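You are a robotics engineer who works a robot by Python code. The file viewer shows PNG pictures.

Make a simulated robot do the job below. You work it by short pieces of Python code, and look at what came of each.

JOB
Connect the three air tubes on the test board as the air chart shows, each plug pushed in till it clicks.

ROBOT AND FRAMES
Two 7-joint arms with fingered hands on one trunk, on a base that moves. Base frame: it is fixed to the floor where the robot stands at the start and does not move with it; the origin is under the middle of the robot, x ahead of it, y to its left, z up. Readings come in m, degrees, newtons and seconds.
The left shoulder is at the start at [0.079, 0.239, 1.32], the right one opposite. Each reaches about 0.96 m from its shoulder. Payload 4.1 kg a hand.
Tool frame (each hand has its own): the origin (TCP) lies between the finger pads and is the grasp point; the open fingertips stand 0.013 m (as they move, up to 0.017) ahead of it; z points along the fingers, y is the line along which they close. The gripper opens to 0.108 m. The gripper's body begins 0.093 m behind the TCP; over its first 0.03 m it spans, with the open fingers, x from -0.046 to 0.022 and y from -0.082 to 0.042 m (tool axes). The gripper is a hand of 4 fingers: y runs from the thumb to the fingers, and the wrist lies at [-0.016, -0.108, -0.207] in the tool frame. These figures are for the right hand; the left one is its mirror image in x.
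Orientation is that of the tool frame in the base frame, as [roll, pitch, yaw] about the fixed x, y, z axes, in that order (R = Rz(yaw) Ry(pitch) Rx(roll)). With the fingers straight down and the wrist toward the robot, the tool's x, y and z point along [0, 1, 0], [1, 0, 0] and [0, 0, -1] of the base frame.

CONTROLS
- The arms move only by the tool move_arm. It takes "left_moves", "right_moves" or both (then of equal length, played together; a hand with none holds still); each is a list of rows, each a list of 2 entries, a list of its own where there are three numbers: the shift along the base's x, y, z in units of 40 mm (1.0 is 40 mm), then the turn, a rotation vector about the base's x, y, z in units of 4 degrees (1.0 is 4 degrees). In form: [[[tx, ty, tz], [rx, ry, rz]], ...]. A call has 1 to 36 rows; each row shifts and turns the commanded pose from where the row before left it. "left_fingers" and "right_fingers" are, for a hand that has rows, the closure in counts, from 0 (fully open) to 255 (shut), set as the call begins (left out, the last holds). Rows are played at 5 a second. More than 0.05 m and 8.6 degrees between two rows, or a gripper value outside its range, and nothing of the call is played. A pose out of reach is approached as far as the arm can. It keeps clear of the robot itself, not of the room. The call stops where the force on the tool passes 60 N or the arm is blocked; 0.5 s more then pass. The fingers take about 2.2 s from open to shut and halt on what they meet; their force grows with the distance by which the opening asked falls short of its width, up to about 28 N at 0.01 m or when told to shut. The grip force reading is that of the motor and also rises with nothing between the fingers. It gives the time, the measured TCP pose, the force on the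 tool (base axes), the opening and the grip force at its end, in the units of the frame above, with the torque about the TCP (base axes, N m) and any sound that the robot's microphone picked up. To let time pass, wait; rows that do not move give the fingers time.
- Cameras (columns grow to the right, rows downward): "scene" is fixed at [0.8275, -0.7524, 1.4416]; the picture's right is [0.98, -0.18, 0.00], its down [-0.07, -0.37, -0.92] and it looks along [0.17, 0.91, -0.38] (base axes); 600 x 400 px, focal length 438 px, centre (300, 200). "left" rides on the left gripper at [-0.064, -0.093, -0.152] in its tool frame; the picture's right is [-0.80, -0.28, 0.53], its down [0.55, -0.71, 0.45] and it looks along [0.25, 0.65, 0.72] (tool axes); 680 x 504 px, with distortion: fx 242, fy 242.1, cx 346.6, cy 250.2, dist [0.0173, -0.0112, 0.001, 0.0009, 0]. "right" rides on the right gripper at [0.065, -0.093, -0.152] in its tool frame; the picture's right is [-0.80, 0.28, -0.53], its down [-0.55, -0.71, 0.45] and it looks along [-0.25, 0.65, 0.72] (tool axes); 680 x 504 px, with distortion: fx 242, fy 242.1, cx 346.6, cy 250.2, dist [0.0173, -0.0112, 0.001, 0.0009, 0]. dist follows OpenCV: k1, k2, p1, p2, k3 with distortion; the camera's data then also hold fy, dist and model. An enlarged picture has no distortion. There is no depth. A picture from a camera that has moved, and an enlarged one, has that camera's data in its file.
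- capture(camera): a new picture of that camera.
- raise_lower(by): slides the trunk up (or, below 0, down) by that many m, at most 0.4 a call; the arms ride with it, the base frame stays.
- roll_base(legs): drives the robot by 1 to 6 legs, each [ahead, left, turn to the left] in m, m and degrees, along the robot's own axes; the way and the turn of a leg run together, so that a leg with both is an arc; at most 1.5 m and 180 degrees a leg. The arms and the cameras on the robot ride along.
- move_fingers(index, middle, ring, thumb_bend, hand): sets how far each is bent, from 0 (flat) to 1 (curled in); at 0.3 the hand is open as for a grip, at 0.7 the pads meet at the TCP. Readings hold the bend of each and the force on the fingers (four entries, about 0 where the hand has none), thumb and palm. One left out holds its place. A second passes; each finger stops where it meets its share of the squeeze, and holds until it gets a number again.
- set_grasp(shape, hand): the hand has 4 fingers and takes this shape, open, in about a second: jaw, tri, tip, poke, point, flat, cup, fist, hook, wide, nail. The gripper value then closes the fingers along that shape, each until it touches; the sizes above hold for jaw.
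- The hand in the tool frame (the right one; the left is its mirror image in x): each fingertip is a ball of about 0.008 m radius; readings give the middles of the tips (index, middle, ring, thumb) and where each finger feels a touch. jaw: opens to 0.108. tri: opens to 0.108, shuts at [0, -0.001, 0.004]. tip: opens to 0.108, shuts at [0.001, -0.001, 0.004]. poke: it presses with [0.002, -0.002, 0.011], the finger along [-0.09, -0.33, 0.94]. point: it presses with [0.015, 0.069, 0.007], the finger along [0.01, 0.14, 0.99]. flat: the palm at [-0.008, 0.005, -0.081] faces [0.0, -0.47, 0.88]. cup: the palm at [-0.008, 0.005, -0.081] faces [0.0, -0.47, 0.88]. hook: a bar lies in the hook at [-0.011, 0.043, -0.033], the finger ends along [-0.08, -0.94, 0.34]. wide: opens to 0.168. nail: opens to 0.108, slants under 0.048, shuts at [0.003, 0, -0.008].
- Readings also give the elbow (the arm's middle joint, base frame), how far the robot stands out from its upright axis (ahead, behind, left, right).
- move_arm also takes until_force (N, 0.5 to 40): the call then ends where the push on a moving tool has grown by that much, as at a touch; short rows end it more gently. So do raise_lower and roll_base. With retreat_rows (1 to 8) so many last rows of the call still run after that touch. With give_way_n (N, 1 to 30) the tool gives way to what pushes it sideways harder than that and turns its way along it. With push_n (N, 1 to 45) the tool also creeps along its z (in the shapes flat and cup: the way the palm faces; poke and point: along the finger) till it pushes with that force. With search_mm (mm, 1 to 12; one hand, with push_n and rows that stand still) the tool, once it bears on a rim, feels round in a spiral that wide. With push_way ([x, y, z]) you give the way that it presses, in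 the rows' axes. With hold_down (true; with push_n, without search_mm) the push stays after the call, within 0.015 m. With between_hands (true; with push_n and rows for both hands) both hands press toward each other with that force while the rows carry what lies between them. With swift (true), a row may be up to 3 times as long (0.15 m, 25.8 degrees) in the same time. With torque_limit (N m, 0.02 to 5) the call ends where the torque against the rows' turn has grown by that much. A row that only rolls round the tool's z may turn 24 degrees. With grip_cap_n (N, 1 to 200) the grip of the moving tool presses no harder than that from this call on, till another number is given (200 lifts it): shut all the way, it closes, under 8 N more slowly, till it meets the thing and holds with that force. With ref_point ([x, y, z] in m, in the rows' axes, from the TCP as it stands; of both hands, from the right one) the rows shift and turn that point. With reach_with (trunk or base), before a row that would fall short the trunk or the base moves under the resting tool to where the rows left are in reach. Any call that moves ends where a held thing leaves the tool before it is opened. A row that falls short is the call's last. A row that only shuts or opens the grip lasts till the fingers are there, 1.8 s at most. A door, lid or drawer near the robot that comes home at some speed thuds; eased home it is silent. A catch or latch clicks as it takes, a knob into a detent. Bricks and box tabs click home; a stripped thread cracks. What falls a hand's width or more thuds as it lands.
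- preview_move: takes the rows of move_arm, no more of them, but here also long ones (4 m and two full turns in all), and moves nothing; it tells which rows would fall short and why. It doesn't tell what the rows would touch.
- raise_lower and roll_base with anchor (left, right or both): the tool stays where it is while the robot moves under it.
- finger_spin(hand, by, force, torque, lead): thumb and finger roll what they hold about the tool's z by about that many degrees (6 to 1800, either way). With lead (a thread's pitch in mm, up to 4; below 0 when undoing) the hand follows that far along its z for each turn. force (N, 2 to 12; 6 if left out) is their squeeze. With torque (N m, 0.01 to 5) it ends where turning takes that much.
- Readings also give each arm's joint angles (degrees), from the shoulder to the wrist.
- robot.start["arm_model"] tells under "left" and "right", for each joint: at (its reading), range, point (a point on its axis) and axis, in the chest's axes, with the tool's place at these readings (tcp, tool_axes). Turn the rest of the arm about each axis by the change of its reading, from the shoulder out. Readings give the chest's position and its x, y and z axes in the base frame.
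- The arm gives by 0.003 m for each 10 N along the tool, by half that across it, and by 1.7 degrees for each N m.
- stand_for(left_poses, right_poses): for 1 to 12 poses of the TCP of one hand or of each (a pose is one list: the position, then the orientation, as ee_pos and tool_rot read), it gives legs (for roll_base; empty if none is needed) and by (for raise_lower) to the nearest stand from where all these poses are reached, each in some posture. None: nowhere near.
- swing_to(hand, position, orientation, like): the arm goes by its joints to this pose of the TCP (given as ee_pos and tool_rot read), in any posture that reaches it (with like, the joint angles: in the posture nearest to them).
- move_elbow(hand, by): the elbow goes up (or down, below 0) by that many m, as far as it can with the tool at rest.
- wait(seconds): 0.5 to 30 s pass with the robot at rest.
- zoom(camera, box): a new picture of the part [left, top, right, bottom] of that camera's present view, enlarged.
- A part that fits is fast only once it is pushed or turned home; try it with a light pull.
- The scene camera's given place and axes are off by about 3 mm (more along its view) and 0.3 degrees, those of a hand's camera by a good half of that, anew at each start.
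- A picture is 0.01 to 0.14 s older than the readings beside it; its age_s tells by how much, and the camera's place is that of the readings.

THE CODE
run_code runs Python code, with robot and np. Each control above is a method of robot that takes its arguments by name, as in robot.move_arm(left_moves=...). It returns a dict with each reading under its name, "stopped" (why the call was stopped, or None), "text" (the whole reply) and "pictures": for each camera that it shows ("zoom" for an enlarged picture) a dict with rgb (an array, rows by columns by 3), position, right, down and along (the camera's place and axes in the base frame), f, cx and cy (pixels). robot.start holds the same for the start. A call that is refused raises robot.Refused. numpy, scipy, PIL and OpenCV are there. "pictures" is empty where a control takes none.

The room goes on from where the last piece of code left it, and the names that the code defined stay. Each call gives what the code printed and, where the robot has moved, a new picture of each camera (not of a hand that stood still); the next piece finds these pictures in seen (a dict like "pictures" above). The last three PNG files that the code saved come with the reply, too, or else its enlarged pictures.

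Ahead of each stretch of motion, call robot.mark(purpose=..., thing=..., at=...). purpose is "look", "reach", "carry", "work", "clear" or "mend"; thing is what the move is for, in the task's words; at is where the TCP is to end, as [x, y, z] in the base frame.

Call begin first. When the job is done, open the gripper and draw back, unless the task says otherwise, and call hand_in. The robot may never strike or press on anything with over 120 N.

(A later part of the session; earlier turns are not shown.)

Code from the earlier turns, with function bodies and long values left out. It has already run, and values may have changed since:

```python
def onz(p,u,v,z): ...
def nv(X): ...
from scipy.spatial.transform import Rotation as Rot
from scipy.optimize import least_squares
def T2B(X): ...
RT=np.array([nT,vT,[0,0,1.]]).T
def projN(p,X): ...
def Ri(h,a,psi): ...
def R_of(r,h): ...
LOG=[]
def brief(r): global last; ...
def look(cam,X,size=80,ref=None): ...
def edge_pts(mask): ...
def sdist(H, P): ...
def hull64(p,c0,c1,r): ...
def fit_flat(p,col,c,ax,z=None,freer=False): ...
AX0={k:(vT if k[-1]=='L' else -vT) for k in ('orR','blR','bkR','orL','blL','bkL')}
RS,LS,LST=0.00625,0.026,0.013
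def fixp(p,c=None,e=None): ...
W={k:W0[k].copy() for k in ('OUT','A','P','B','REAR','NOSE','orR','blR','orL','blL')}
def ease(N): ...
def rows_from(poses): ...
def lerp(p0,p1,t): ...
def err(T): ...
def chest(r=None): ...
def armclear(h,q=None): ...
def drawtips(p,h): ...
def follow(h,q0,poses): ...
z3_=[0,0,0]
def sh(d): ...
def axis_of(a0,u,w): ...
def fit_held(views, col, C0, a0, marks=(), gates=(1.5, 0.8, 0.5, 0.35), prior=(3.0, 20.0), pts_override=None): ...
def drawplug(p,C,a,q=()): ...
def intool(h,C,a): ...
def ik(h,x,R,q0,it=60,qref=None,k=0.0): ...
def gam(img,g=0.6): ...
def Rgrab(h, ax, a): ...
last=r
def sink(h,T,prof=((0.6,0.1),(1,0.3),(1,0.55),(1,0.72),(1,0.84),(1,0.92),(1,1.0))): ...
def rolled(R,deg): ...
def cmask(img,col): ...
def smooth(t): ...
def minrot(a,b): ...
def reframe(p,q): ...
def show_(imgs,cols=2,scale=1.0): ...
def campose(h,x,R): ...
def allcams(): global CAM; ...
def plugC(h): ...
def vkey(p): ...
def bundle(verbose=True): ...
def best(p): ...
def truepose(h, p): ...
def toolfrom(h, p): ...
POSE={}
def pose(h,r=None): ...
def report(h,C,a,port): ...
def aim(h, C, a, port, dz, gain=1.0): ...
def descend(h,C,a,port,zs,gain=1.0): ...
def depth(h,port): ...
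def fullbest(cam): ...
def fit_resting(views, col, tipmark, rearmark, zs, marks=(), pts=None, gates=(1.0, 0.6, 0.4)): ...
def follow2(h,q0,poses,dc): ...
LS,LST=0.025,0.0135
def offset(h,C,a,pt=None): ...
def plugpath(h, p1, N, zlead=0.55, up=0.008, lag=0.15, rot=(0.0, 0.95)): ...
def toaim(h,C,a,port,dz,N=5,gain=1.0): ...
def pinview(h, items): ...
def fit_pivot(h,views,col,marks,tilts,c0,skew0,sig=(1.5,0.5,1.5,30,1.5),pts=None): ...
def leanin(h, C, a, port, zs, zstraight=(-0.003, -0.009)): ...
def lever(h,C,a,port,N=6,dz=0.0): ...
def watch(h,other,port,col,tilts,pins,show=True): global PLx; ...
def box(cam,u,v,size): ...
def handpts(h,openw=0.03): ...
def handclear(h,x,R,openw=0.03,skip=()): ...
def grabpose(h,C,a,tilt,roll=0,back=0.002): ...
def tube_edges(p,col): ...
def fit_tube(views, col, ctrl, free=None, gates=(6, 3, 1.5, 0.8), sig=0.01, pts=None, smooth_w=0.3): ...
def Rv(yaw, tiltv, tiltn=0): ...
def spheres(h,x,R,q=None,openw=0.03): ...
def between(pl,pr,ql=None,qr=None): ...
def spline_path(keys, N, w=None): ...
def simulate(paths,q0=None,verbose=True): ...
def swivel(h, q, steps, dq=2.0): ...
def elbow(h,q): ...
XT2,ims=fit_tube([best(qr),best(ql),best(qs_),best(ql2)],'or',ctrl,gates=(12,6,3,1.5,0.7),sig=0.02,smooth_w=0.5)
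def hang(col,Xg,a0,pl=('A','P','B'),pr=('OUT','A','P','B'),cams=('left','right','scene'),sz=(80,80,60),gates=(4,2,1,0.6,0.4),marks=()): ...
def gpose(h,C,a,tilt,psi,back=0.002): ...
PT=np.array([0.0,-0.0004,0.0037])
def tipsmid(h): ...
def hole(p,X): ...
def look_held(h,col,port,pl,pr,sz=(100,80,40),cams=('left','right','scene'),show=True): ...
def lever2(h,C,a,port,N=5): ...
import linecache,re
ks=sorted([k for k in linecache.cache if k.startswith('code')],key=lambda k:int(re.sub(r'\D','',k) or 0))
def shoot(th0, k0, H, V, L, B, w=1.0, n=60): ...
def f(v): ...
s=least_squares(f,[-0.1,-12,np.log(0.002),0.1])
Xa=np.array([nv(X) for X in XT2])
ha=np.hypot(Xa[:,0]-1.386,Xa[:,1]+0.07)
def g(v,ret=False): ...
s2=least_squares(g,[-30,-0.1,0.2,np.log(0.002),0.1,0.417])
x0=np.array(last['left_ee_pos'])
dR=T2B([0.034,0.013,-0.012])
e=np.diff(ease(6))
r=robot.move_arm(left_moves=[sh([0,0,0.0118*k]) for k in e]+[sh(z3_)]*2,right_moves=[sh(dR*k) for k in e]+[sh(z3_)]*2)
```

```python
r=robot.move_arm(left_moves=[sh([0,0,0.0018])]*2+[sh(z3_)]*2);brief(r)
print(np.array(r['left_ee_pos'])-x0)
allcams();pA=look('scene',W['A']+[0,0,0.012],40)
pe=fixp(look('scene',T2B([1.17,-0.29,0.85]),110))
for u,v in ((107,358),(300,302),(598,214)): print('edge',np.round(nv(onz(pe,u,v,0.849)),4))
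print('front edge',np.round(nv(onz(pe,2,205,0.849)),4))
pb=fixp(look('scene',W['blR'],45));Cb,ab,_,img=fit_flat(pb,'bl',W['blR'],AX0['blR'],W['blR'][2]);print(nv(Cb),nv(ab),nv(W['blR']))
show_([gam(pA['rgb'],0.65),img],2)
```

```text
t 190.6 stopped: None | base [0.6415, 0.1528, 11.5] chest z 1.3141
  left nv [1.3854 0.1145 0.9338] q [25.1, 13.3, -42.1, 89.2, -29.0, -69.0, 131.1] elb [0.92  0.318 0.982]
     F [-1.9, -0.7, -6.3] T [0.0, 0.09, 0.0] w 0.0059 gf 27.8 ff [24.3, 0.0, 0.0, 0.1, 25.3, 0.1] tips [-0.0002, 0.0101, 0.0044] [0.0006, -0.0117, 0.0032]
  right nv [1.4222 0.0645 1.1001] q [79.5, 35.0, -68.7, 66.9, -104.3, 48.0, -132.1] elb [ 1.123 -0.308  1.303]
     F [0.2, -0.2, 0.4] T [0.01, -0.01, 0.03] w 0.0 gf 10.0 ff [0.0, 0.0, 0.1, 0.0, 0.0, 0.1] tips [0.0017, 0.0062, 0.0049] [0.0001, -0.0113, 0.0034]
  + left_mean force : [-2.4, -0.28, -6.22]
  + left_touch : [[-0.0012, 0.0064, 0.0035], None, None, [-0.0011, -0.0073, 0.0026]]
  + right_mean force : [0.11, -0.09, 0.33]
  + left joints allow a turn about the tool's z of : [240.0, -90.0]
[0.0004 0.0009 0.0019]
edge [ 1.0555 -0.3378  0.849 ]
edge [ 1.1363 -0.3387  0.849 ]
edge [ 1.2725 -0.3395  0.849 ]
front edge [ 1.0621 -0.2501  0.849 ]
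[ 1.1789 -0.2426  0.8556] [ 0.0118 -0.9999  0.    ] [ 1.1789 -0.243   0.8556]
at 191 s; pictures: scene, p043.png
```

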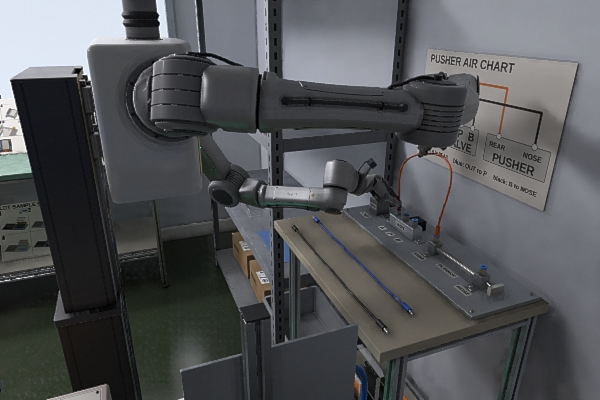

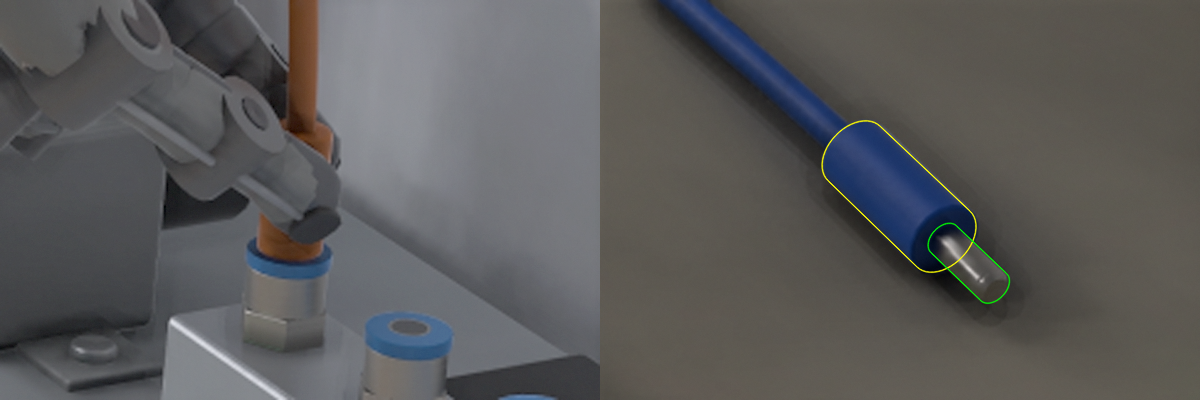

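```python
def chain(h,q,poses,names,N=10,verbose=True):
    out=[q]
    for (p0,p1),nm in zip(zip(poses[:-1],poses[1:]),names):
        ps=[lerp(p0,p1,t) for t in np.linspace(0,1,N+1)];qs=follow(h,q,ps);q=qs[-1];out.append(q)
        if verbose: print('%-8s'%nm,np.round(q),'elb',np.round(elbow(h,q),2),'wr',np.round(nv(p1[0]+p1[1]@[-0.016*(1 if h=='right' else -1),-0.108,-0.207]),2),'arm',min(armclear(h,k) for k in qs),'hand',handclear(h,*p1)[0][:2])
    return out
ar=T2B([0,-1,0])
def Rhold(stem,tilt,roll):
    R=Rgrab('right',stem,tilt);return Rot.from_rotvec(np.array(stem)/np.linalg.norm(stem)*np.radians(roll)).as_matrix()@R
print(nv(Rhold(ar,45,30)[:,2]),nv(Rhold(ar,45,-30)[:,2]))
for tilt in (45,35):
  for roll in (45,):
    Rg=Rhold(ar,tilt,0)
    P=[pose('right'),(T2B([1.40,0.05,1.15]),pose('right')[1]),(T2B([1.25,-0.15,1.08]),lerp(pose('right'),(0*ar,Rg),0.6)[1]),(T2B([1.179,-0.243,0.862]),Rg),(T2B([1.179,-0.365,0.856]),Rg),
       (T2B([1.19,-0.28,1.08]),Rhold(T2B([0,-1,0.3]),tilt,roll*0.5)),(T2B([1.24,-0.02,1.36]),Rhold(T2B([0,-1,0.3]),tilt,roll)),(T2B([1.33,-0.02,1.28]),Rhold(T2B([0,-1,0.0]),tilt,roll)),
       (T2B([1.31,0.0,1.08]),Rhold(T2B([0,-0.5,-1]),tilt,roll)),(W['P']+[0,0,0.02],RT@Ri('right',tilt,90-roll))]
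    print('tilt',tilt,'roll',roll);chain('right',last['right_joint angles'],P,['up','mid','pick','edge','peel','high','hang','down','P'])
```

```text
[ 0.3536 -0.7071 -0.6124] [-0.3536 -0.7071 -0.6124]
tilt 45 roll 45
up       [  82.   40.  -68.   74. -103.   52. -129.] elb [ 1.12 -0.34  1.33] wr [ 1.31 -0.06  1.34] arm (0.095, 'wall') hand (0.054, 'wall')
mid      [  89.   57.  -85.  114. -124.   83. -109.] elb [ 1.07 -0.42  1.39] wr [ 1.14 -0.11  1.28] arm (0.116, 'wall') hand (0.188, 'rear')
pick     [  72.   40. -106.  108. -151.  101.  -96.] elb [ 1.1  -0.36  1.24] wr [ 1.07 -0.11  1.02] arm (0.084, 'table') hand (0.0, 'table')
edge     [  71.   54. -112.  111. -158.   89.  -97.] elb [ 1.05 -0.44  1.28] wr [ 1.07 -0.23  1.01] arm (0.078, 'table') hand (0.008, 'table')
peel     [ 106.   31. -132.  126. -136.  115.  -71.] elb [ 1.12 -0.25  1.44] wr [ 1.03 -0.12  1.14] arm (0.078, 'table') hand (0.183, 'table')
high     [ 140.   17. -114.  105. -119.  114.  -90.] elb [ 1.   -0.09  1.62] wr [1.05 0.12 1.35] arm (0.158, 'rpost') hand (0.171, 'rpost')
hang     [ 128.   17. -115.   93. -125.  105.  -81.] elb [ 1.06 -0.11  1.55] wr [1.14 0.12 1.32] arm (0.157, 'rpost') hand (0.143, 'wall')
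down     [ 102.   30. -102.  106. -136.   90.  -27.] elb [ 1.13 -0.24  1.42] wr [1.12 0.03 1.22] arm (0.164, 'rpost') hand (0.163, 'wall')
P        [  82.   22.  -99.   82. -155.   66.  -13.] elb [ 1.13 -0.22  1.28] wr [1.2  0.03 1.07] arm (0.133, 'table') hand (0.009, 'ports')
tilt 35 roll 45
up       [  82.   40.  -68.   74. -103.   52. -129.] elb [ 1.12 -0.34  1.33] wr [ 1.31 -0.06  1.34] arm (0.095, 'wall') hand (0.054, 'wall')
mid      [  86.   60.  -82.  114. -123.   78. -109.] elb [ 1.06 -0.44  1.39] wr [ 1.14 -0.13  1.29] arm (0.116, 'wall') hand (0.188, 'rear')
pick     [  69.   47. -101.  113. -153.   93.  -96.] elb [ 1.08 -0.4   1.25] wr [ 1.07 -0.14  1.04] arm (0.1, 'table') hand (0.0, 'table')
edge     [  68.   62. -106.  114. -160.   80.  -98.] elb [ 1.02 -0.48  1.29] wr [ 1.07 -0.26  1.03] arm (0.081, 'regul') hand (0.012, 'table')
peel     [ 101.   44. -122.  133. -148.  115.  -79.] elb [ 1.1  -0.34  1.43] wr [ 1.02 -0.14  1.17] arm (0.081, 'regul') hand (0.199, 'regul')
high     [ 136.   25. -106.  111. -125.  114.  -90.] elb [ 1.02 -0.14  1.62] wr [1.04 0.1  1.38] arm (0.183, 'rpost') hand (0.186, 'rpost')
hang     [ 124.   25. -107.  100. -133.  105.  -79.] elb [ 1.07 -0.17  1.55] wr [1.13 0.09 1.33] arm (0.182, 'rpost') hand (0.146, 'wall')
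down     [  94.   34.  -97.  112. -150.   94.  -24.] elb [ 1.13 -0.28  1.38] wr [1.11 0.   1.2 ] arm (0.192, 'rpost') hand (0.166, 'ports')
P        [  84.   20. -107.   84. -164.   67.    6.] elb [ 1.13 -0.21  1.28] wr [1.18 0.02 1.04] arm (0.109, 'table') hand (0.007, 'ports')
at 191 s; pictures: none, as the robot has not moved
```

```python
print(LOG[5]['left_joint angles'],LOG[5]['right_joint angles'],LOG[5]['robot x, y, heading'],np.round(nv(np.array(LOG[5]['right_elbow'])),2))
def solve(h,p,q0):
    c,Rc=chest();q,e,_=ik(h,Rc.T@(p[0]-c),Rc.T@p[1],q0,it=150);return q,e
tilt=45;Rg=Rhold(ar,tilt,0);pk=(T2B([1.179,-0.243,0.862]),Rg)
q,e=solve('right',pk,[20,10,-40,110,10,-95,90]);print(np.round(q),e)
for qq in swivel('right',q,-16)[::8][::-1]+swivel('right',q,32)[8::8]:
    print('start',np.round(qq),np.round(elbow('right',qq),2),armclear('right',qq))
for roll in (45,):
    P=[pk,(T2B([1.179,-0.365,0.856]),Rg),
       (T2B([1.19,-0.28,1.08]),Rhold(T2B([0,-1,0.2]),tilt,roll*0.5)),(T2B([1.26,-0.04,1.36]),Rhold(T2B([0,-1,0.2]),tilt,roll)),(T2B([1.33,-0.02,1.28]),Rhold(T2B([0,-1,0.0]),tilt,roll)),
       (T2B([1.31,0.0,1.08]),Rhold(T2B([0,-0.5,-1]),tilt,roll)),(W['P']+[0,0,0.02],RT@Ri('right',tilt,90-roll))]
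    for qq in (q,swivel('right',q,16)[-1]):
        print();chain('right',qq,P,['edge','peel','high','hang','down','P'])
```

```text
[29.3, 13.7, -43.8, 77.7, -25.9, -88.3, 31.2] [75.0, 33.0, -103.2, 78.8, -146.6, 82.3, -111.7] [0.5742, 0.1381, 11.4] [ 1.04 -0.31  1.25]
[  31.   39.  -75.  111.   -9. -108.   58.] 5.427760069702475e-09
start [  18.   31.  -58.  107.  -23. -103.   41.] [ 0.87 -0.38  1.  ] (-0.069, 'regul')
start [  24.   36.  -66.  109.  -16. -106.   49.] [ 0.91 -0.4   1.02] (-0.071, 'regul')
start [  31.   39.  -75.  111.   -9. -108.   58.] [ 0.94 -0.42  1.05] (-0.041, 'regul')
start [  38.   42.  -84.  112.   -2. -109.   66.] [ 0.97 -0.42  1.09] (-0.013, 'panel')
start [  45.   44.  -93.  114.    4. -109.   75.] [ 1.   -0.42  1.12] (0.028, 'panel')
start [  53.   44. -102.  115.   11. -108.   83.] [ 1.03 -0.42  1.15] (0.071, 'regul')
start [  60.   44. -111.  116.   17. -106.   91.] [ 1.06 -0.4   1.19] (0.081, 'table')

edge     [ 26.  55. -72. 112.  -8. -94.  60.] elb [ 0.89 -0.5   1.11] wr [ 1.07 -0.23  1.01] arm (-0.054, 'panel') hand (0.008, 'table')
peel     [  27.   40.  -57.  127.  -39. -115.   30.] elb [ 0.92 -0.43  1.05] wr [ 1.03 -0.13  1.16] arm (-0.057, 'panel') hand (0.198, 'table')
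high     [  62.    4.  -46.  104.  -56. -114.    7.] elb [ 1.09 -0.15  1.15] wr [1.07 0.1  1.37] arm (-0.059, 'regul') hand (0.191, 'rpost')
hang     [  57.    1.  -43.   91.  -53. -106.   28.] elb [ 1.06 -0.14  1.11] wr [1.14 0.12 1.32] arm (0.163, 'rpost') hand (0.143, 'wall')
down     [ 28. -10. -31. 103. -42. -92.  73.] elb [ 0.92 -0.12  0.99] wr [1.12 0.03 1.22] arm (0.117, 'table') hand (0.163, 'wall')
P        [ 25. -12. -26.  77. -34. -60. 102.] elb [ 0.91 -0.11  0.99] wr [1.2  0.03 1.07] arm (0.119, 'table') hand (0.009, 'ports')

edge     [ 42.  60. -94. 114.   0. -94.  76.] elb [ 0.95 -0.5   1.17] wr [ 1.07 -0.23  1.01] arm (0.025, 'panel') hand (0.008, 'table')
peel     [  27.   40.  -57.  127.  -39. -115.   30.] elb [ 0.92 -0.43  1.05] wr [ 1.03 -0.13  1.16] arm (-0.057, 'panel') hand (0.198, 'table')
high     [  62.    4.  -46.  104.  -56. -114.    7.] elb [ 1.09 -0.15  1.15] wr [1.07 0.1  1.37] arm (-0.059, 'regul') hand (0.191, 'rpost')
hang     [  57.    1.  -43.   91.  -53. -106.   28.] elb [ 1.06 -0.14  1.11] wr [1.14 0.12 1.32] arm (0.163, 'rpost') hand (0.143, 'wall')
down     [ 28. -10. -31. 103. -42. -92.  73.] elb [ 0.92 -0.12  0.99] wr [1.12 0.03 1.22] arm (0.117, 'table') hand (0.163, 'wall')
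P        [ 25. -12. -26.  77. -34. -60. 102.] elb [ 0.91 -0.11  0.99] wr [1.2  0.03 1.07] arm (0.119, 'table') hand (0.009, 'ports')
at 191 s; pictures: none, as the robot has not moved
```

```python
def stemdir(yaw,pitch): return T2B([np.sin(np.radians(yaw))*np.cos(np.radians(pitch)),-np.cos(np.radians(yaw))*np.cos(np.radians(pitch)),-np.sin(np.radians(pitch))])
tilt=42;Rg=Rhold(ar,tilt,0)
for yaw,roll,pit in ((25,30,0),(35,20,0),(30,45,-10)):
    P=[pose('right'),(T2B([1.40,0.05,1.15]),pose('right')[1]),(T2B([1.25,-0.15,1.08]),lerp(pose('right'),(0*ar,Rg),0.6)[1]),(T2B([1.179,-0.243,0.862]),Rg),(T2B([1.179,-0.365,0.856]),Rg),
       (T2B([1.24,-0.29,1.08]),Rhold(stemdir(yaw*0.6,pit),tilt,roll*0.5)),(T2B([1.32,-0.03,1.36]),Rhold(stemdir(yaw,pit),tilt,roll)),(T2B([1.37,-0.02,1.27]),Rhold(stemdir(yaw*0.5,5),tilt,roll)),
       (T2B([1.33,0.0,1.08]),Rhold(stemdir(yaw*0.3,65),tilt,roll)),(W['P']+[0,0,0.02],RT@Ri('right',tilt,45))]
    print(yaw,roll,pit);chain('right',last['right_joint angles'],P,['up','mid','pick','edge','peel','high','hang','down','P'])
```

```text
25 30 0
up       [  82.   40.  -68.   74. -103.   52. -129.] elb [ 1.12 -0.34  1.33] wr [ 1.31 -0.06  1.34] arm (0.095, 'wall') hand (0.054, 'wall')
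mid      [  88.   58.  -84.  114. -124.   81. -109.] elb [ 1.07 -0.42  1.39] wr [ 1.14 -0.11  1.29] arm (0.116, 'wall') hand (0.188, 'rear')
pick     [  71.   42. -104.  110. -152.   99.  -96.] elb [ 1.09 -0.37  1.25] wr [ 1.07 -0.12  1.03] arm (0.089, 'table') hand (0.0, 'table')
edge     [  70.   57. -110.  112. -159.   86.  -97.] elb [ 1.05 -0.45  1.28] wr [ 1.07 -0.24  1.02] arm (0.083, 'table') hand (0.009, 'table')
peel     [  93.   68. -105.  133. -158.   89. -105.] elb [ 1.02 -0.47  1.42] wr [ 1.07 -0.21  1.21] arm (0.083, 'table') hand (0.192, 'nose')
high     [ 117.   46.  -84.  111. -137.   91. -118.] elb [ 1.06 -0.31  1.55] wr [1.11 0.01 1.45] arm (0.211, 'regul') hand (0.156, 'wall')
hang     [ 109.   35.  -88.   97. -141.   97. -108.] elb [ 1.11 -0.25  1.49] wr [1.17 0.06 1.37] arm (0.226, 'rpost') hand (0.099, 'wall')
down     [  78.   45.  -74.  109. -148.   75.  -64.] elb [ 1.1  -0.37  1.31] wr [ 1.16 -0.05  1.23] arm (0.218, 'post') hand (0.132, 'wall')
P        [  74.   24.  -88.   84. -164.   69.  -19.] elb [ 1.12 -0.26  1.23] wr [1.19 0.03 1.06] arm (0.126, 'table') hand (0.009, 'ports')
35 20 0
up       [  82.   40.  -68.   74. -103.   52. -129.] elb [ 1.12 -0.34  1.33] wr [ 1.31 -0.06  1.34] arm (0.095, 'wall') hand (0.054, 'wall')
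mid      [  88.   58.  -84.  114. -124.   81. -109.] elb [ 1.07 -0.42  1.39] wr [ 1.14 -0.11  1.29] arm (0.116, 'wall') hand (0.188, 'rear')
pick     [  71.   42. -104.  110. -152.   99.  -96.] elb [ 1.09 -0.37  1.25] wr [ 1.07 -0.12  1.03] arm (0.089, 'table') hand (0.0, 'table')
edge     [  70.   57. -110.  112. -159.   86.  -97.] elb [ 1.05 -0.45  1.28] wr [ 1.07 -0.24  1.02] arm (0.083, 'table') hand (0.009, 'table')
peel     [  95.   70. -107.  132. -155.   80. -112.] elb [ 1.01 -0.48  1.43] wr [ 1.07 -0.22  1.22] arm (0.083, 'table') hand (0.19, 'nose')
high     [ 120.   51.  -87.  108. -126.   76. -130.] elb [ 1.04 -0.33  1.56] wr [ 1.12 -0.02  1.48] arm (0.212, 'regul') hand (0.158, 'wall')
hang     [ 113.   38.  -91.   94. -130.   86. -117.] elb [ 1.09 -0.26  1.51] wr [1.18 0.04 1.4 ] arm (0.222, 'wall') hand (0.097, 'wall')
down     [  82.   49.  -79.  105. -138.   58.  -76.] elb [ 1.09 -0.39  1.34] wr [ 1.18 -0.08  1.24] arm (0.222, 'post') hand (0.127, 'wall')
P        [  74.   24.  -88.   84. -164.   70.  -19.] elb [ 1.12 -0.26  1.23] wr [1.19 0.03 1.06] arm (0.126, 'table') hand (0.009, 'ports')
30 45 -10
up       [  82.   40.  -68.   74. -103.   52. -129.] elb [ 1.12 -0.34  1.33] wr [ 1.31 -0.06  1.34] arm (0.095, 'wall') hand (0.054, 'wall')
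mid      [  88.   58.  -84.  114. -124.   81. -109.] elb [ 1.07 -0.42  1.39] wr [ 1.14 -0.11  1.29] arm (0.116, 'wall') hand (0.188, 'rear')
pick     [  71.   42. -104.  110. -152.   99.  -96.] elb [ 1.09 -0.37  1.25] wr [ 1.07 -0.12  1.03] arm (0.089, 'table') hand (0.0, 'table')
edge     [  70.   57. -110.  112. -159.   86.  -97.] elb [ 1.05 -0.45  1.28] wr [ 1.07 -0.24  1.02] arm (0.083, 'table') hand (0.009, 'table')
peel     [ 108.   47. -135.  134. -164.   99.  -79.] elb [ 1.09 -0.34  1.47] wr [ 1.04 -0.2   1.17] arm (0.083, 'table') hand (0.195, 'nose')
high     [ 134.   39. -112.  121. -150.   90.  -89.] elb [ 1.02 -0.24  1.62] wr [ 1.09 -0.01  1.38] arm (0.182, 'regul') hand (0.164, 'wall')
hang     [ 121.   30. -108.  102. -143.   95.  -82.] elb [ 1.08 -0.2   1.54] wr [1.15 0.05 1.32] arm (0.231, 'rpost') hand (0.109, 'wall')
down     [  93.   38.  -94.  109. -149.   84.  -37.] elb [ 1.12 -0.3   1.38] wr [ 1.14 -0.01  1.21] arm (0.231, 'rpost') hand (0.14, 'wall')
P        [  74.   24.  -89.   84. -163.   69.  -18.] elb [ 1.12 -0.25  1.23] wr [1.19 0.03 1.06] arm (0.126, 'table') hand (0.009, 'ports')
at 191 s; pictures: none, as the robot has not moved
```

```python
tilt=43;Rg=Rhold(ab,tilt,0)
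hovb=(Cb+[0,0,0.028]-Rg@PT,Rg)
p0=pose('right')
kr=[p0,(p0[0]-p0[1][:,2]*0.04+T2B([-0.005,0,0]),p0[1]),(T2B([1.32,-0.02,1.15]),lerp(p0,hovb,0.2)[1]),(T2B([1.215,-0.18,1.03]),lerp(p0,hovb,0.75)[1]),hovb]
l0=pose('left');RLw=RT@Ri('left',40,22)
kl=[l0,(l0[0]-l0[1][:,2]*0.04,l0[1]),(T2B([1.21,0.21,1.0]),RLw)]
N=30
pr_=[p0]*4+spline_path(kr,N-4);pl_=[l0]*4+spline_path(kl,16)+[kl[-1]]*(N-20)
qs=simulate({'left':pl_,'right':pr_})
print(np.abs(np.array([r_[0] for r_ in rows_from(pr_)])).max(),np.linalg.norm(np.array([r_[1] for r_ in rows_from(pr_)]),axis=1).max())
robot.mark(purpose='reach',thing='right plug of the blue tube',at=[float(v) for v in Cb])
r=robot.move_arm(left_moves=rows_from(pl_),right_moves=rows_from(pr_),left_fingers=203,right_fingers=203);brief(r);err({'left':kl[-1],'right':hovb})
```

```text
left end q [  7.  20. -41. 127. -35. -93. 123.] arm (0.044, 'rpost') hand (0.007, 'ports', 12) max dq 3.2
right end q [  74.   42. -104.  112. -150.  100.  -97.] arm (0.094, 'wall') hand (0.025, 'table', 0) max dq 6.3
between ((0.082, 52, 18), 0)
0.548022322086409 1.1165090164616647
t 199.3 stopped: None | base [0.6416, 0.1528, 11.5] chest z 1.3153
  left nv [1.2094 0.2091 1.0045] q [6.8, 18.9, -40.7, 126.6, -35.7, -92.5, 122.8] elb [0.802 0.367 0.954]
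     F [0.4, 0.1, -0.9] T [0.0, -0.05, -0.01] w 0.0228 gf 0.0 ff [0.0, 0.0, 0.1, 0.1, 0.1, 0.0] tips [-0.0002, 0.0193, 0.0047] [0.0013, -0.02, 0.0038]
  right nv [ 1.1779 -0.2404  0.8852] q [77.9, 39.7, -110.6, 110.4, -146.5, 97.1, -92.1] elb [ 1.109 -0.348  1.283]
     F [0.8, 0.0, 0.2] T [0.01, -0.01, -0.03] w 0.0224 gf 0.0 ff [0.1, 0.1, 0.0, 0.0, 0.0, 0.0] tips [0.0008, 0.0193, 0.0037] [-0.0013, -0.0192, 0.0025]
  + left joints allow a turn about the tool's z of : [230.0, -50.0]
  + right joints allow a turn about the tool's z of : [280.0, -70.0]
  err left [-0.6 -0.9  4.5] mm [ 0.13 -0.37  0.26] deg
  err right [-1.3 -0.3 -1.1] mm [-0.    0.22 -0.02] deg
at 199 s; pictures: scene, right, left
```

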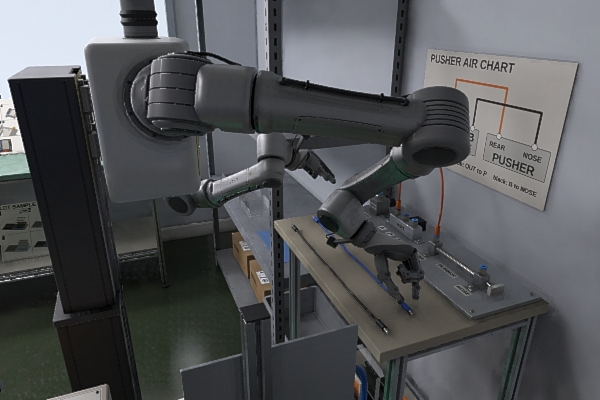

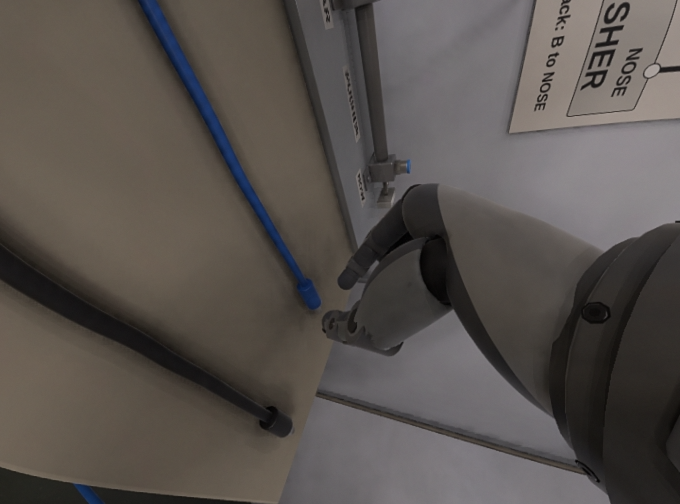

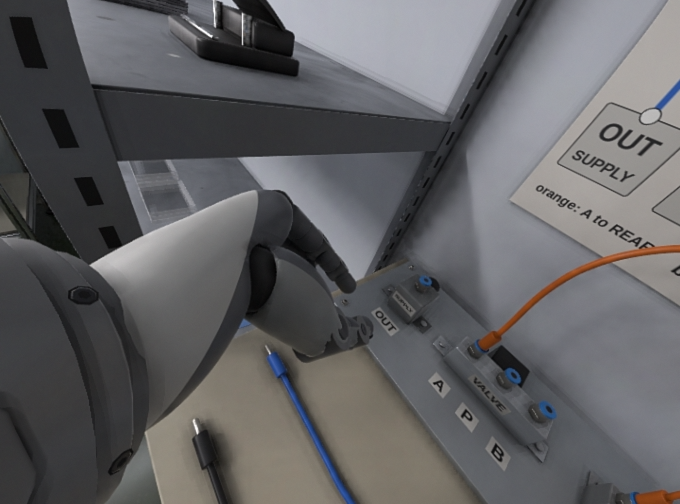

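```python
allcams();qr=look('right',Cb,90);pinview('right',[('NOSE',look('right',W['NOSE'],70))]);POSE['right']=(last,toolfrom('right',qr))
Cr,arr,_,img=fit_flat(best(qr),'bl',Cb,ab,Cb[2]);print('own view - scene',nv(Cr-Cb)*1000)
tgt=(np.r_[(Cb-ab*0.001)[:2],0.8585]-Rg@PT,Rg);print(nv(tgt[0]),nv(pose('right')[0]))
r=robot.move_arm(right_moves=sink('right',{'right':tgt},prof=((0.7,0.25),(1,0.55),(1,0.75),(1,0.88),(1,0.95),(1,1.0))),until_force=2.5);brief(r);err({'right':tgt})
allcams();show_([img,gam(drawtips(look('right',Cb,90),'right'),0.65),gam(drawtips(look('scene',Cb,50),'right'),0.65)],3,0.95)
```

```text
no port seen
own view - scene [-1.2831  1.7658  0.    ]
[ 1.1793 -0.239   0.8612] [ 1.1778 -0.2405  0.8846]
t 201.1 stopped: None | base [0.6416, 0.1528, 11.5] chest z 1.3153
  left nv [1.2094 0.2092 1.0045] q [6.8, 18.9, -40.7, 126.6, -35.7, -92.5, 122.8] elb [0.802 0.367 0.954]
     F [0.0, 0.2, -1.2] T [-0.01, 0.03, -0.02] w 0.0228 gf 0.0 ff [0.0, 0.0, 0.0, 0.0, 0.1, 0.0] tips [-0.0002, 0.0193, 0.0047] [0.0013, -0.02, 0.0038]
  right nv [ 1.1795 -0.2394  0.8622] q [75.8, 37.9, -111.3, 107.2, -148.0, 95.9, -91.5] elb [ 1.107 -0.341  1.266]
     F [-0.3, 0.3, 0.1] T [0.0, 0.0, -0.01] w 0.0224 gf 0.0 ff [0.0, 0.1, 0.1, 0.1, 0.0, 0.0] tips [0.0008, 0.0193, 0.0037] [-0.0013, -0.0192, 0.0025]
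  + right joints allow a turn about the tool's z of : [290.0, -70.0]
  err right [ 0.2 -0.4  1. ] mm [-0.    0.22 -0.02] deg
at 201 s; pictures: scene, right, p044.png
```

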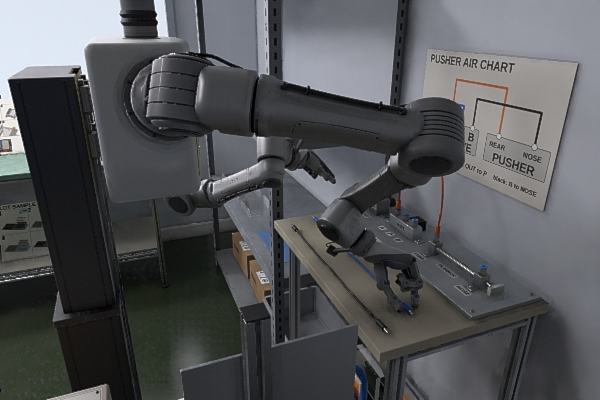

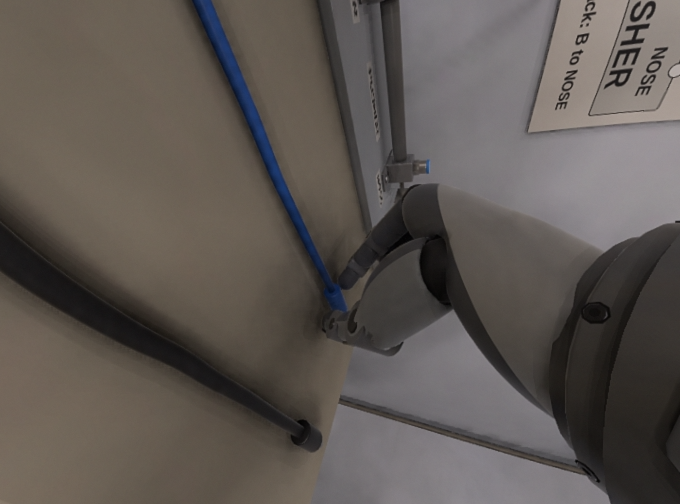

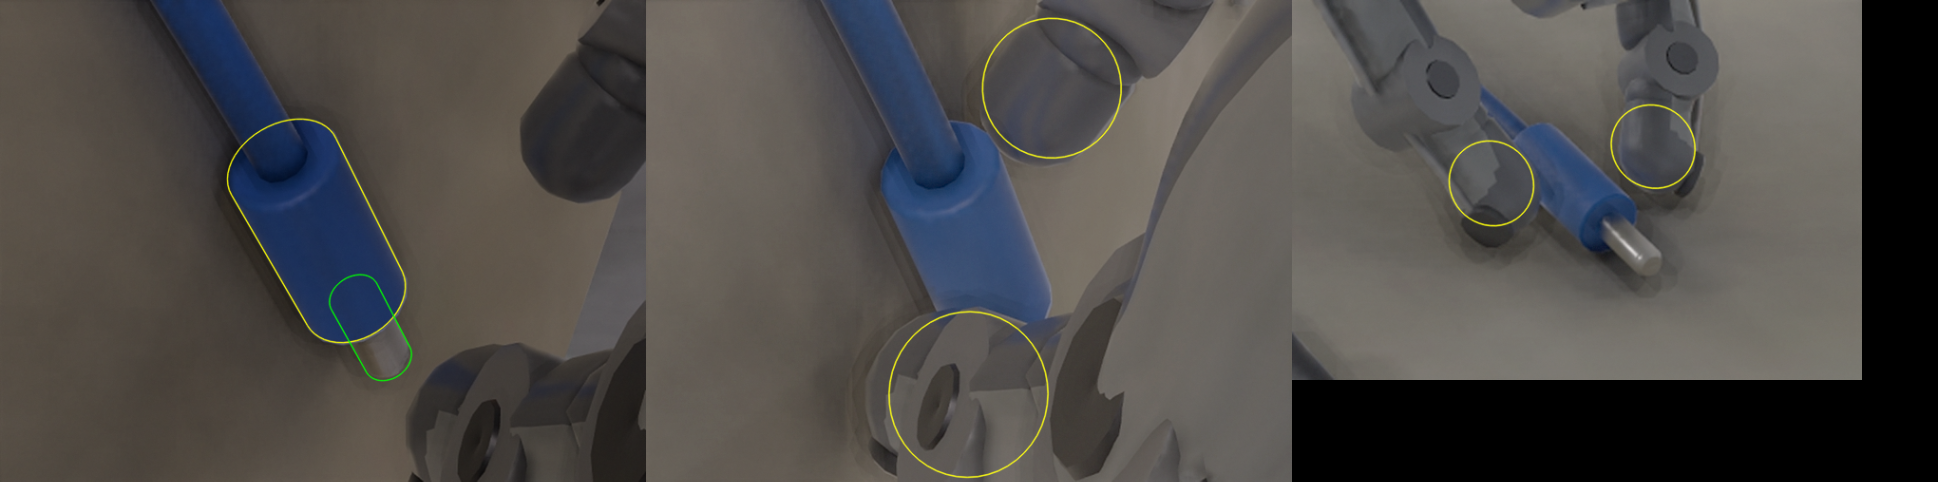

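```python
r=robot.move_arm(right_moves=[sh([0,0,-0.0008]),sh(z3_),sh(z3_)],right_fingers=255,grip_cap_n=200);brief(r)
if r['right_finger forces'][0]>4:
    p0=pose('right');d=T2B([0,-0.119,0]);ps=[]
    for t in ease(10):
        ps.append((p0[0]+d*t+[0,0,np.interp(t,[0,0.08,0.86,1.0],[0,0.004,0.004,-0.002])],p0[1]))
    robot.mark(purpose='carry',thing='blue plug to the table edge, for a firm grip',at=[float(v) for v in ps[-1][0]])
    r=robot.move_arm(right_moves=rows_from(ps));brief(r)
allcams();x,R=pose('right');Xe=x+R@PT+[0,0,-0.004]
show_([gam(drawtips(look('right',Xe,90),'right'),0.65),gam(drawtips(look('scene',Xe,60),'right'),0.65)],2)
```

```text
t 203.2 stopped: None | base [0.6415, 0.1528, 11.5] chest z 1.3161
  left nv [1.2092 0.2093 1.0045] q [6.8, 18.9, -40.7, 126.5, -35.7, -92.4, 122.8] elb [0.802 0.367 0.954]
     F [-0.2, -0.3, -0.2] T [-0.01, -0.01, -0.03] w 0.0228 gf 0.1 ff [0.1, 0.1, 0.0, 0.0, 0.1, 0.0] tips [-0.0002, 0.0193, 0.0047] [0.0013, -0.02, 0.0038]
  right nv [ 1.1808 -0.241   0.8627] q [75.9, 37.8, -111.3, 107.2, -148.0, 96.0, -91.6] elb [ 1.107 -0.341  1.266]
     F [0.6, -0.8, 5.5] T [-0.01, 0.03, 0.0] w 0.0049 gf 27.9 ff [25.3, 0.0, 0.0, 0.1, 25.3, 0.0] tips [0.002, 0.0104, 0.0038] [0.0006, -0.0112, 0.003]
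  + left_mean force : [0.07, -0.22, -0.03]
  + right_mean force : [1.05, -0.6, 5.72]
  + right_touch : [[0.0018, 0.0066, 0.0053], None, None, [0.0025, -0.0064, 0.0036]]
  + right joints allow a turn about the tool's z of : [290.0, -70.0]
t 205.7 stopped: None | base [0.6416, 0.1528, 11.5] chest z 1.3153
  left nv [1.2094 0.2087 1.0047] q [6.8, 18.9, -40.7, 126.6, -35.7, -92.5, 122.8] elb [0.802 0.367 0.954]
     F [1.0, -0.2, -0.5] T [0.02, -0.01, 0.0] w 0.0228 gf 0.1 ff [0.0, 0.0, 0.0, 0.0, 0.1, 0.1] tips [-0.0002, 0.0193, 0.0047] [0.0013, -0.02, 0.0038]
  right nv [ 1.1799 -0.3587  0.8592] q [76.2, 51.6, -118.7, 110.2, -155.6, 85.1, -91.7] elb [ 1.069 -0.423  1.298]
     F [-0.1, 0.0, -0.3] T [0.0, -0.02, -0.01] w 0.0064 gf 12.9 ff [10.8, 0.0, 0.1, 0.0, 10.9, 0.1] tips [0.0009, 0.01, 0.0047] [-0.0008, -0.0118, 0.0026]
  + right_touch : [[0.0019, 0.0052, 0.0043], None, None, [0.0018, -0.0074, 0.0035]]
  + right joints allow a turn about the tool's z of : [300.0, -60.0]
at 206 s; pictures: scene, right, p045.png
```

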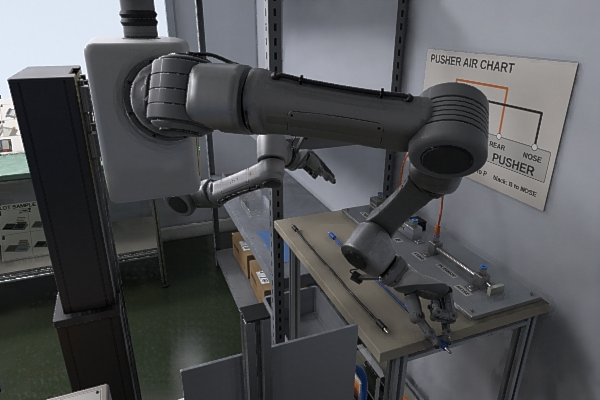

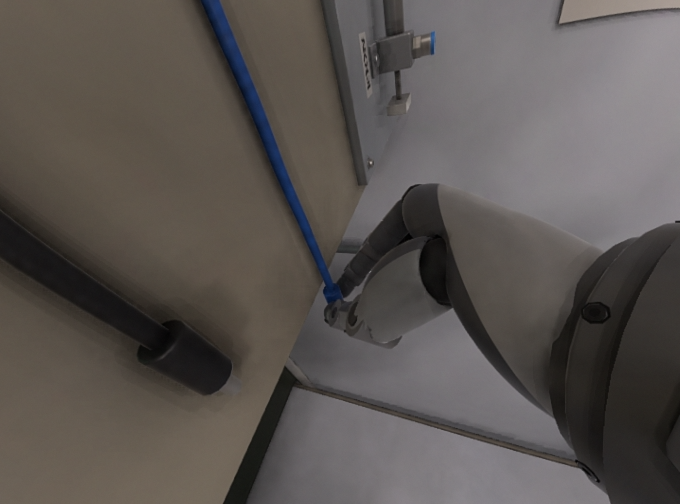

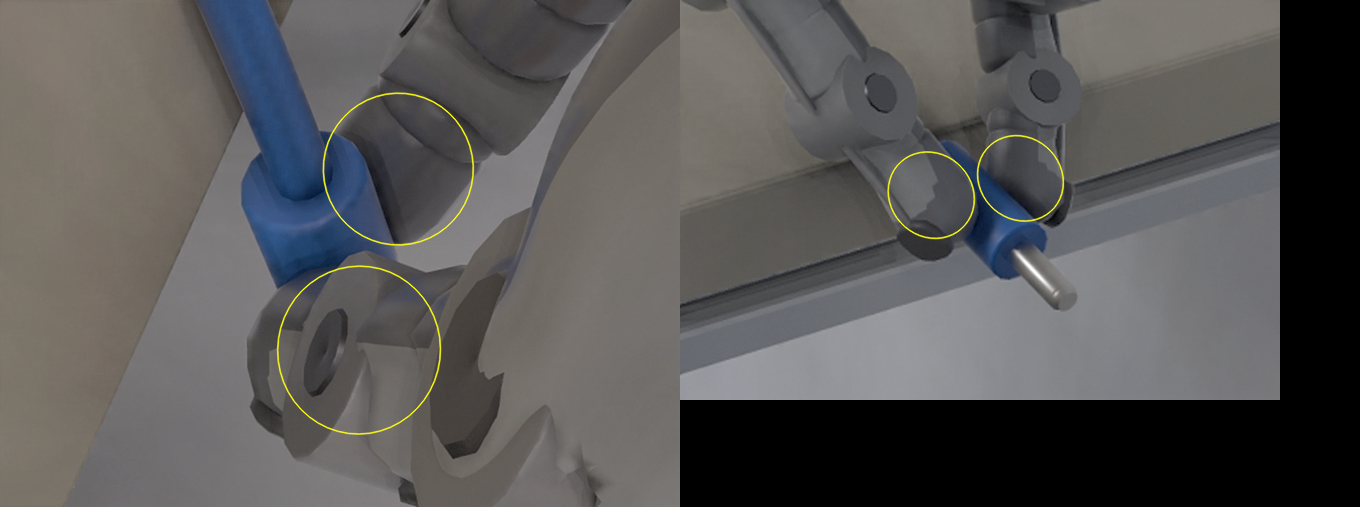

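```python
robot.mark(purpose='reach',thing='blue plug: grip the sleeve through its axis',at=[float(v) for v in pose('right')[0]+[0,0,-0.005]])
r=robot.move_arm(right_moves=[sh(z3_),sh(z3_),sh([0,0,-0.0025]),sh([0,0,-0.0025])],right_fingers=207);brief(r)
allcams();x,R=pose('right');Xe=x+R@PT
qr=look('right',Xe,90);qs_=look('scene',Xe,45);POSE['right']=(last,toolfrom('right',qr))
show_([gam(drawtips(qr,'right'),0.65),gam(drawtips(qs_,'right'),0.65)],2)
a0=ab+[0,0,-0.06];a0/=np.linalg.norm(a0)
C,a,ims=fit_held([best(qr),best(qs_)],'bl',Xe+a0*0.002,a0,gates=(3,2,1,0.6,0.4),prior=(4,15))
print(nv(C),nv(a));intool('right',C,a);offset('right',C,a);show_(ims,2)
```

```text
t 207.8 stopped: None | base [0.6416, 0.1528, 11.5] chest z 1.3153
  left nv [1.2094 0.2087 1.0046] q [6.8, 18.9, -40.7, 126.6, -35.7, -92.5, 122.8] elb [0.802 0.367 0.954]
     F [-0.2, 0.4, -0.2] T [0.0, -0.04, -0.01] w 0.0228 gf 0.0 ff [0.1, 0.1, 0.0, 0.0, 0.0, 0.0] tips [-0.0002, 0.0193, 0.0047] [0.0013, -0.02, 0.0038]
  right nv [ 1.1802 -0.3587  0.8536] q [75.7, 51.2, -118.7, 109.6, -155.9, 84.9, -91.5] elb [ 1.07  -0.42   1.294]
     F [-0.1, 0.6, 0.1] T [0.02, 0.01, -0.02] w 0.0201 gf 0.2 ff [0.1, 0.1, 0.1, 0.0, 0.1, 0.0] tips [0.0006, 0.018, 0.0048] [-0.0009, -0.018, 0.002]
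  + right joints allow a turn about the tool's z of : [300.0, -60.0]
[ 1.1791 -0.3613  0.8494] [ 0.1807 -0.9721 -0.1498]
right plug in tool: centre [0.9 0.9 4.3] axis [-0.608  0.17   0.776] tilt 51.9 skew 9.8
right pinch from plug centre: along stem -0.2, across -1.3, deeper -1.1 mm
at 208 s; pictures: scene, right, p046.png, p047.png
```

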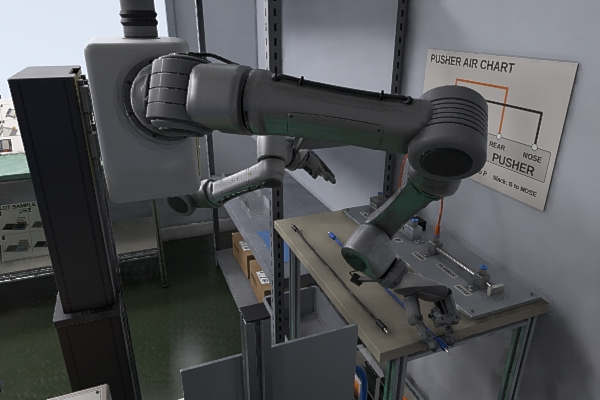

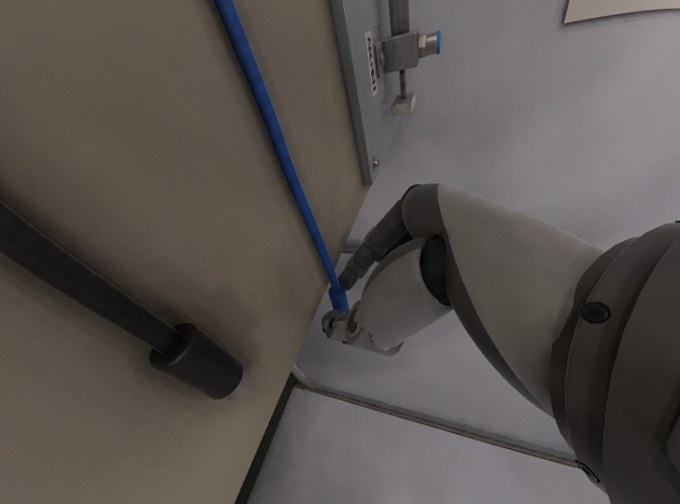

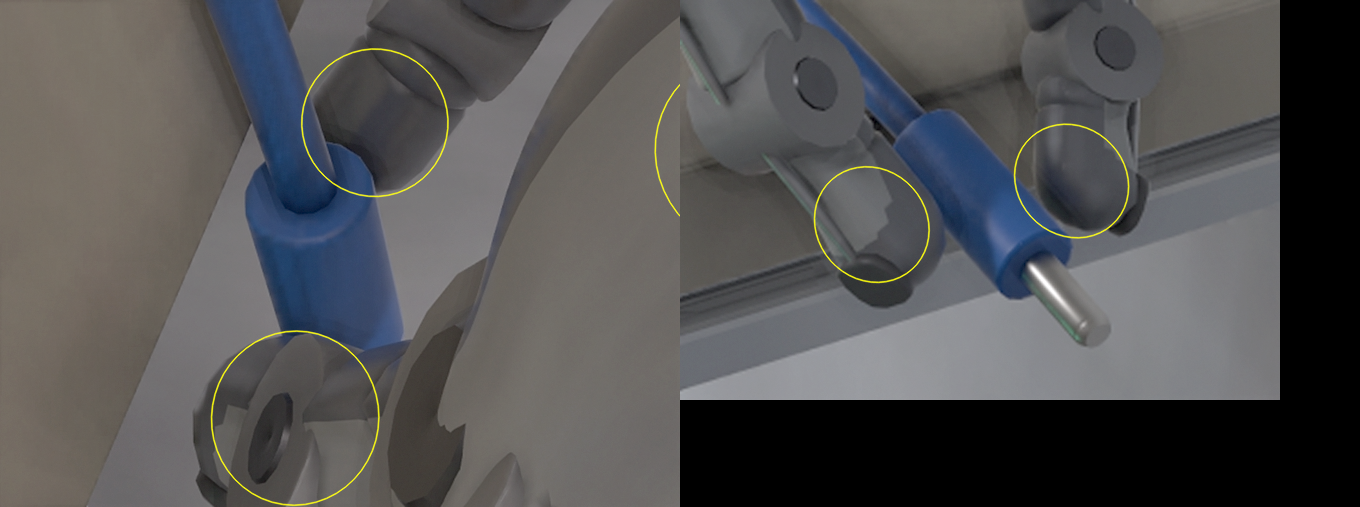

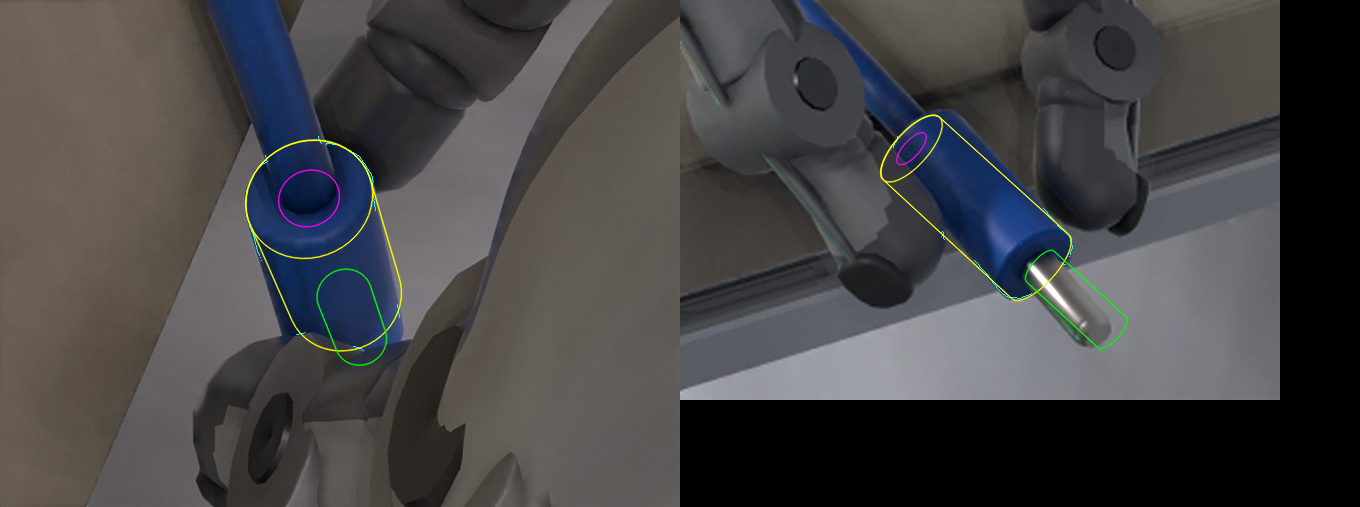

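```python
def fit_rel(views,col,C0,a0,marks=(),gates=(2,1,0.6,0.4,0.3),prior=(4.0,20.0),offsig=2.0,pts=None):
    # first view is the hand's own; the others may be shifted against it
    Ps=[edge_pts(cmask(p['rgb'],col)) for p in views] if pts is None else pts
    pxs=[p['f']/((C0-p['position'])@p['along'])/1000 for p in views];n=len(views)
    def un(x): return [C0+x[:3]/1000+(0 if i==0 else x[2+3*i:5+3*i]/1000) for i in range(n)],axis_of(a0,x[3]/57.3,x[4]/57.3)
    def Hs(x):
        Cs,a=un(x);return [hull64(p,C-a*LS/2,C+a*LS/2,RS) for p,C in zip(views,Cs)]
    def mres(x):
        Cs,a=un(x);o=[]
        for i,s,u,v,sg in marks: o+=list((projN(views[i],(Cs[i]+a*s)[None])[0]-[u,v])/sg)
        return np.r_[o,x[:3]/prior[0],x[3:5]/prior[1],x[5:]/offsig]
    x=np.zeros(2+3*n)
    if marks: x=least_squares(mres,x).x
    for g in gates:
        Q=[P[np.abs(sdist(H,P))<g*px] if len(P) else P for H,P,px in zip(Hs(x),Ps,pxs)]
        x=least_squares(lambda x:np.concatenate([sdist(H,q)/px/0.15/np.sqrt(2*px) for H,q,px in zip(Hs(x),Q,pxs) if len(q)]+[mres(x)]),x,loss='soft_l1',f_scale=0.5).x
    Cs,a=un(x);print('view offsets mm',[np.round(nv(C-Cs[0])*1000,1) for C in Cs[1:]],'axis',np.round(nv(a),3))
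    return Cs[0],a,[drawplug(p,C,a,q) for p,C,q in zip(views,Cs,Q)]
C,a,ims=fit_rel([best(qr),best(qs_)],'bl',Xe+a0*0.002,a0,marks=[(0,-LS/2,307,190,3),(1,LS/2+LST,418,332,2),(1,LS/2,356,263,2)],gates=(0.8,0.5,0.3))
print(nv(C));intool('right',C,a);offset('right',C,a);show_(ims,2)
```

```text
view offsets mm [array([-0.3, -0.9,  3. ])] axis [ 0.023 -0.993 -0.113]
[ 1.1782 -0.3624  0.8492]
right plug in tool: centre [0.2 0.1 5.2] axis [-0.647  0.012  0.762] tilt 49.7 skew 0.7
right pinch from plug centre: along stem -1.0, across -0.5, deeper -1.1 mm
at 208 s; pictures: p048.png
```

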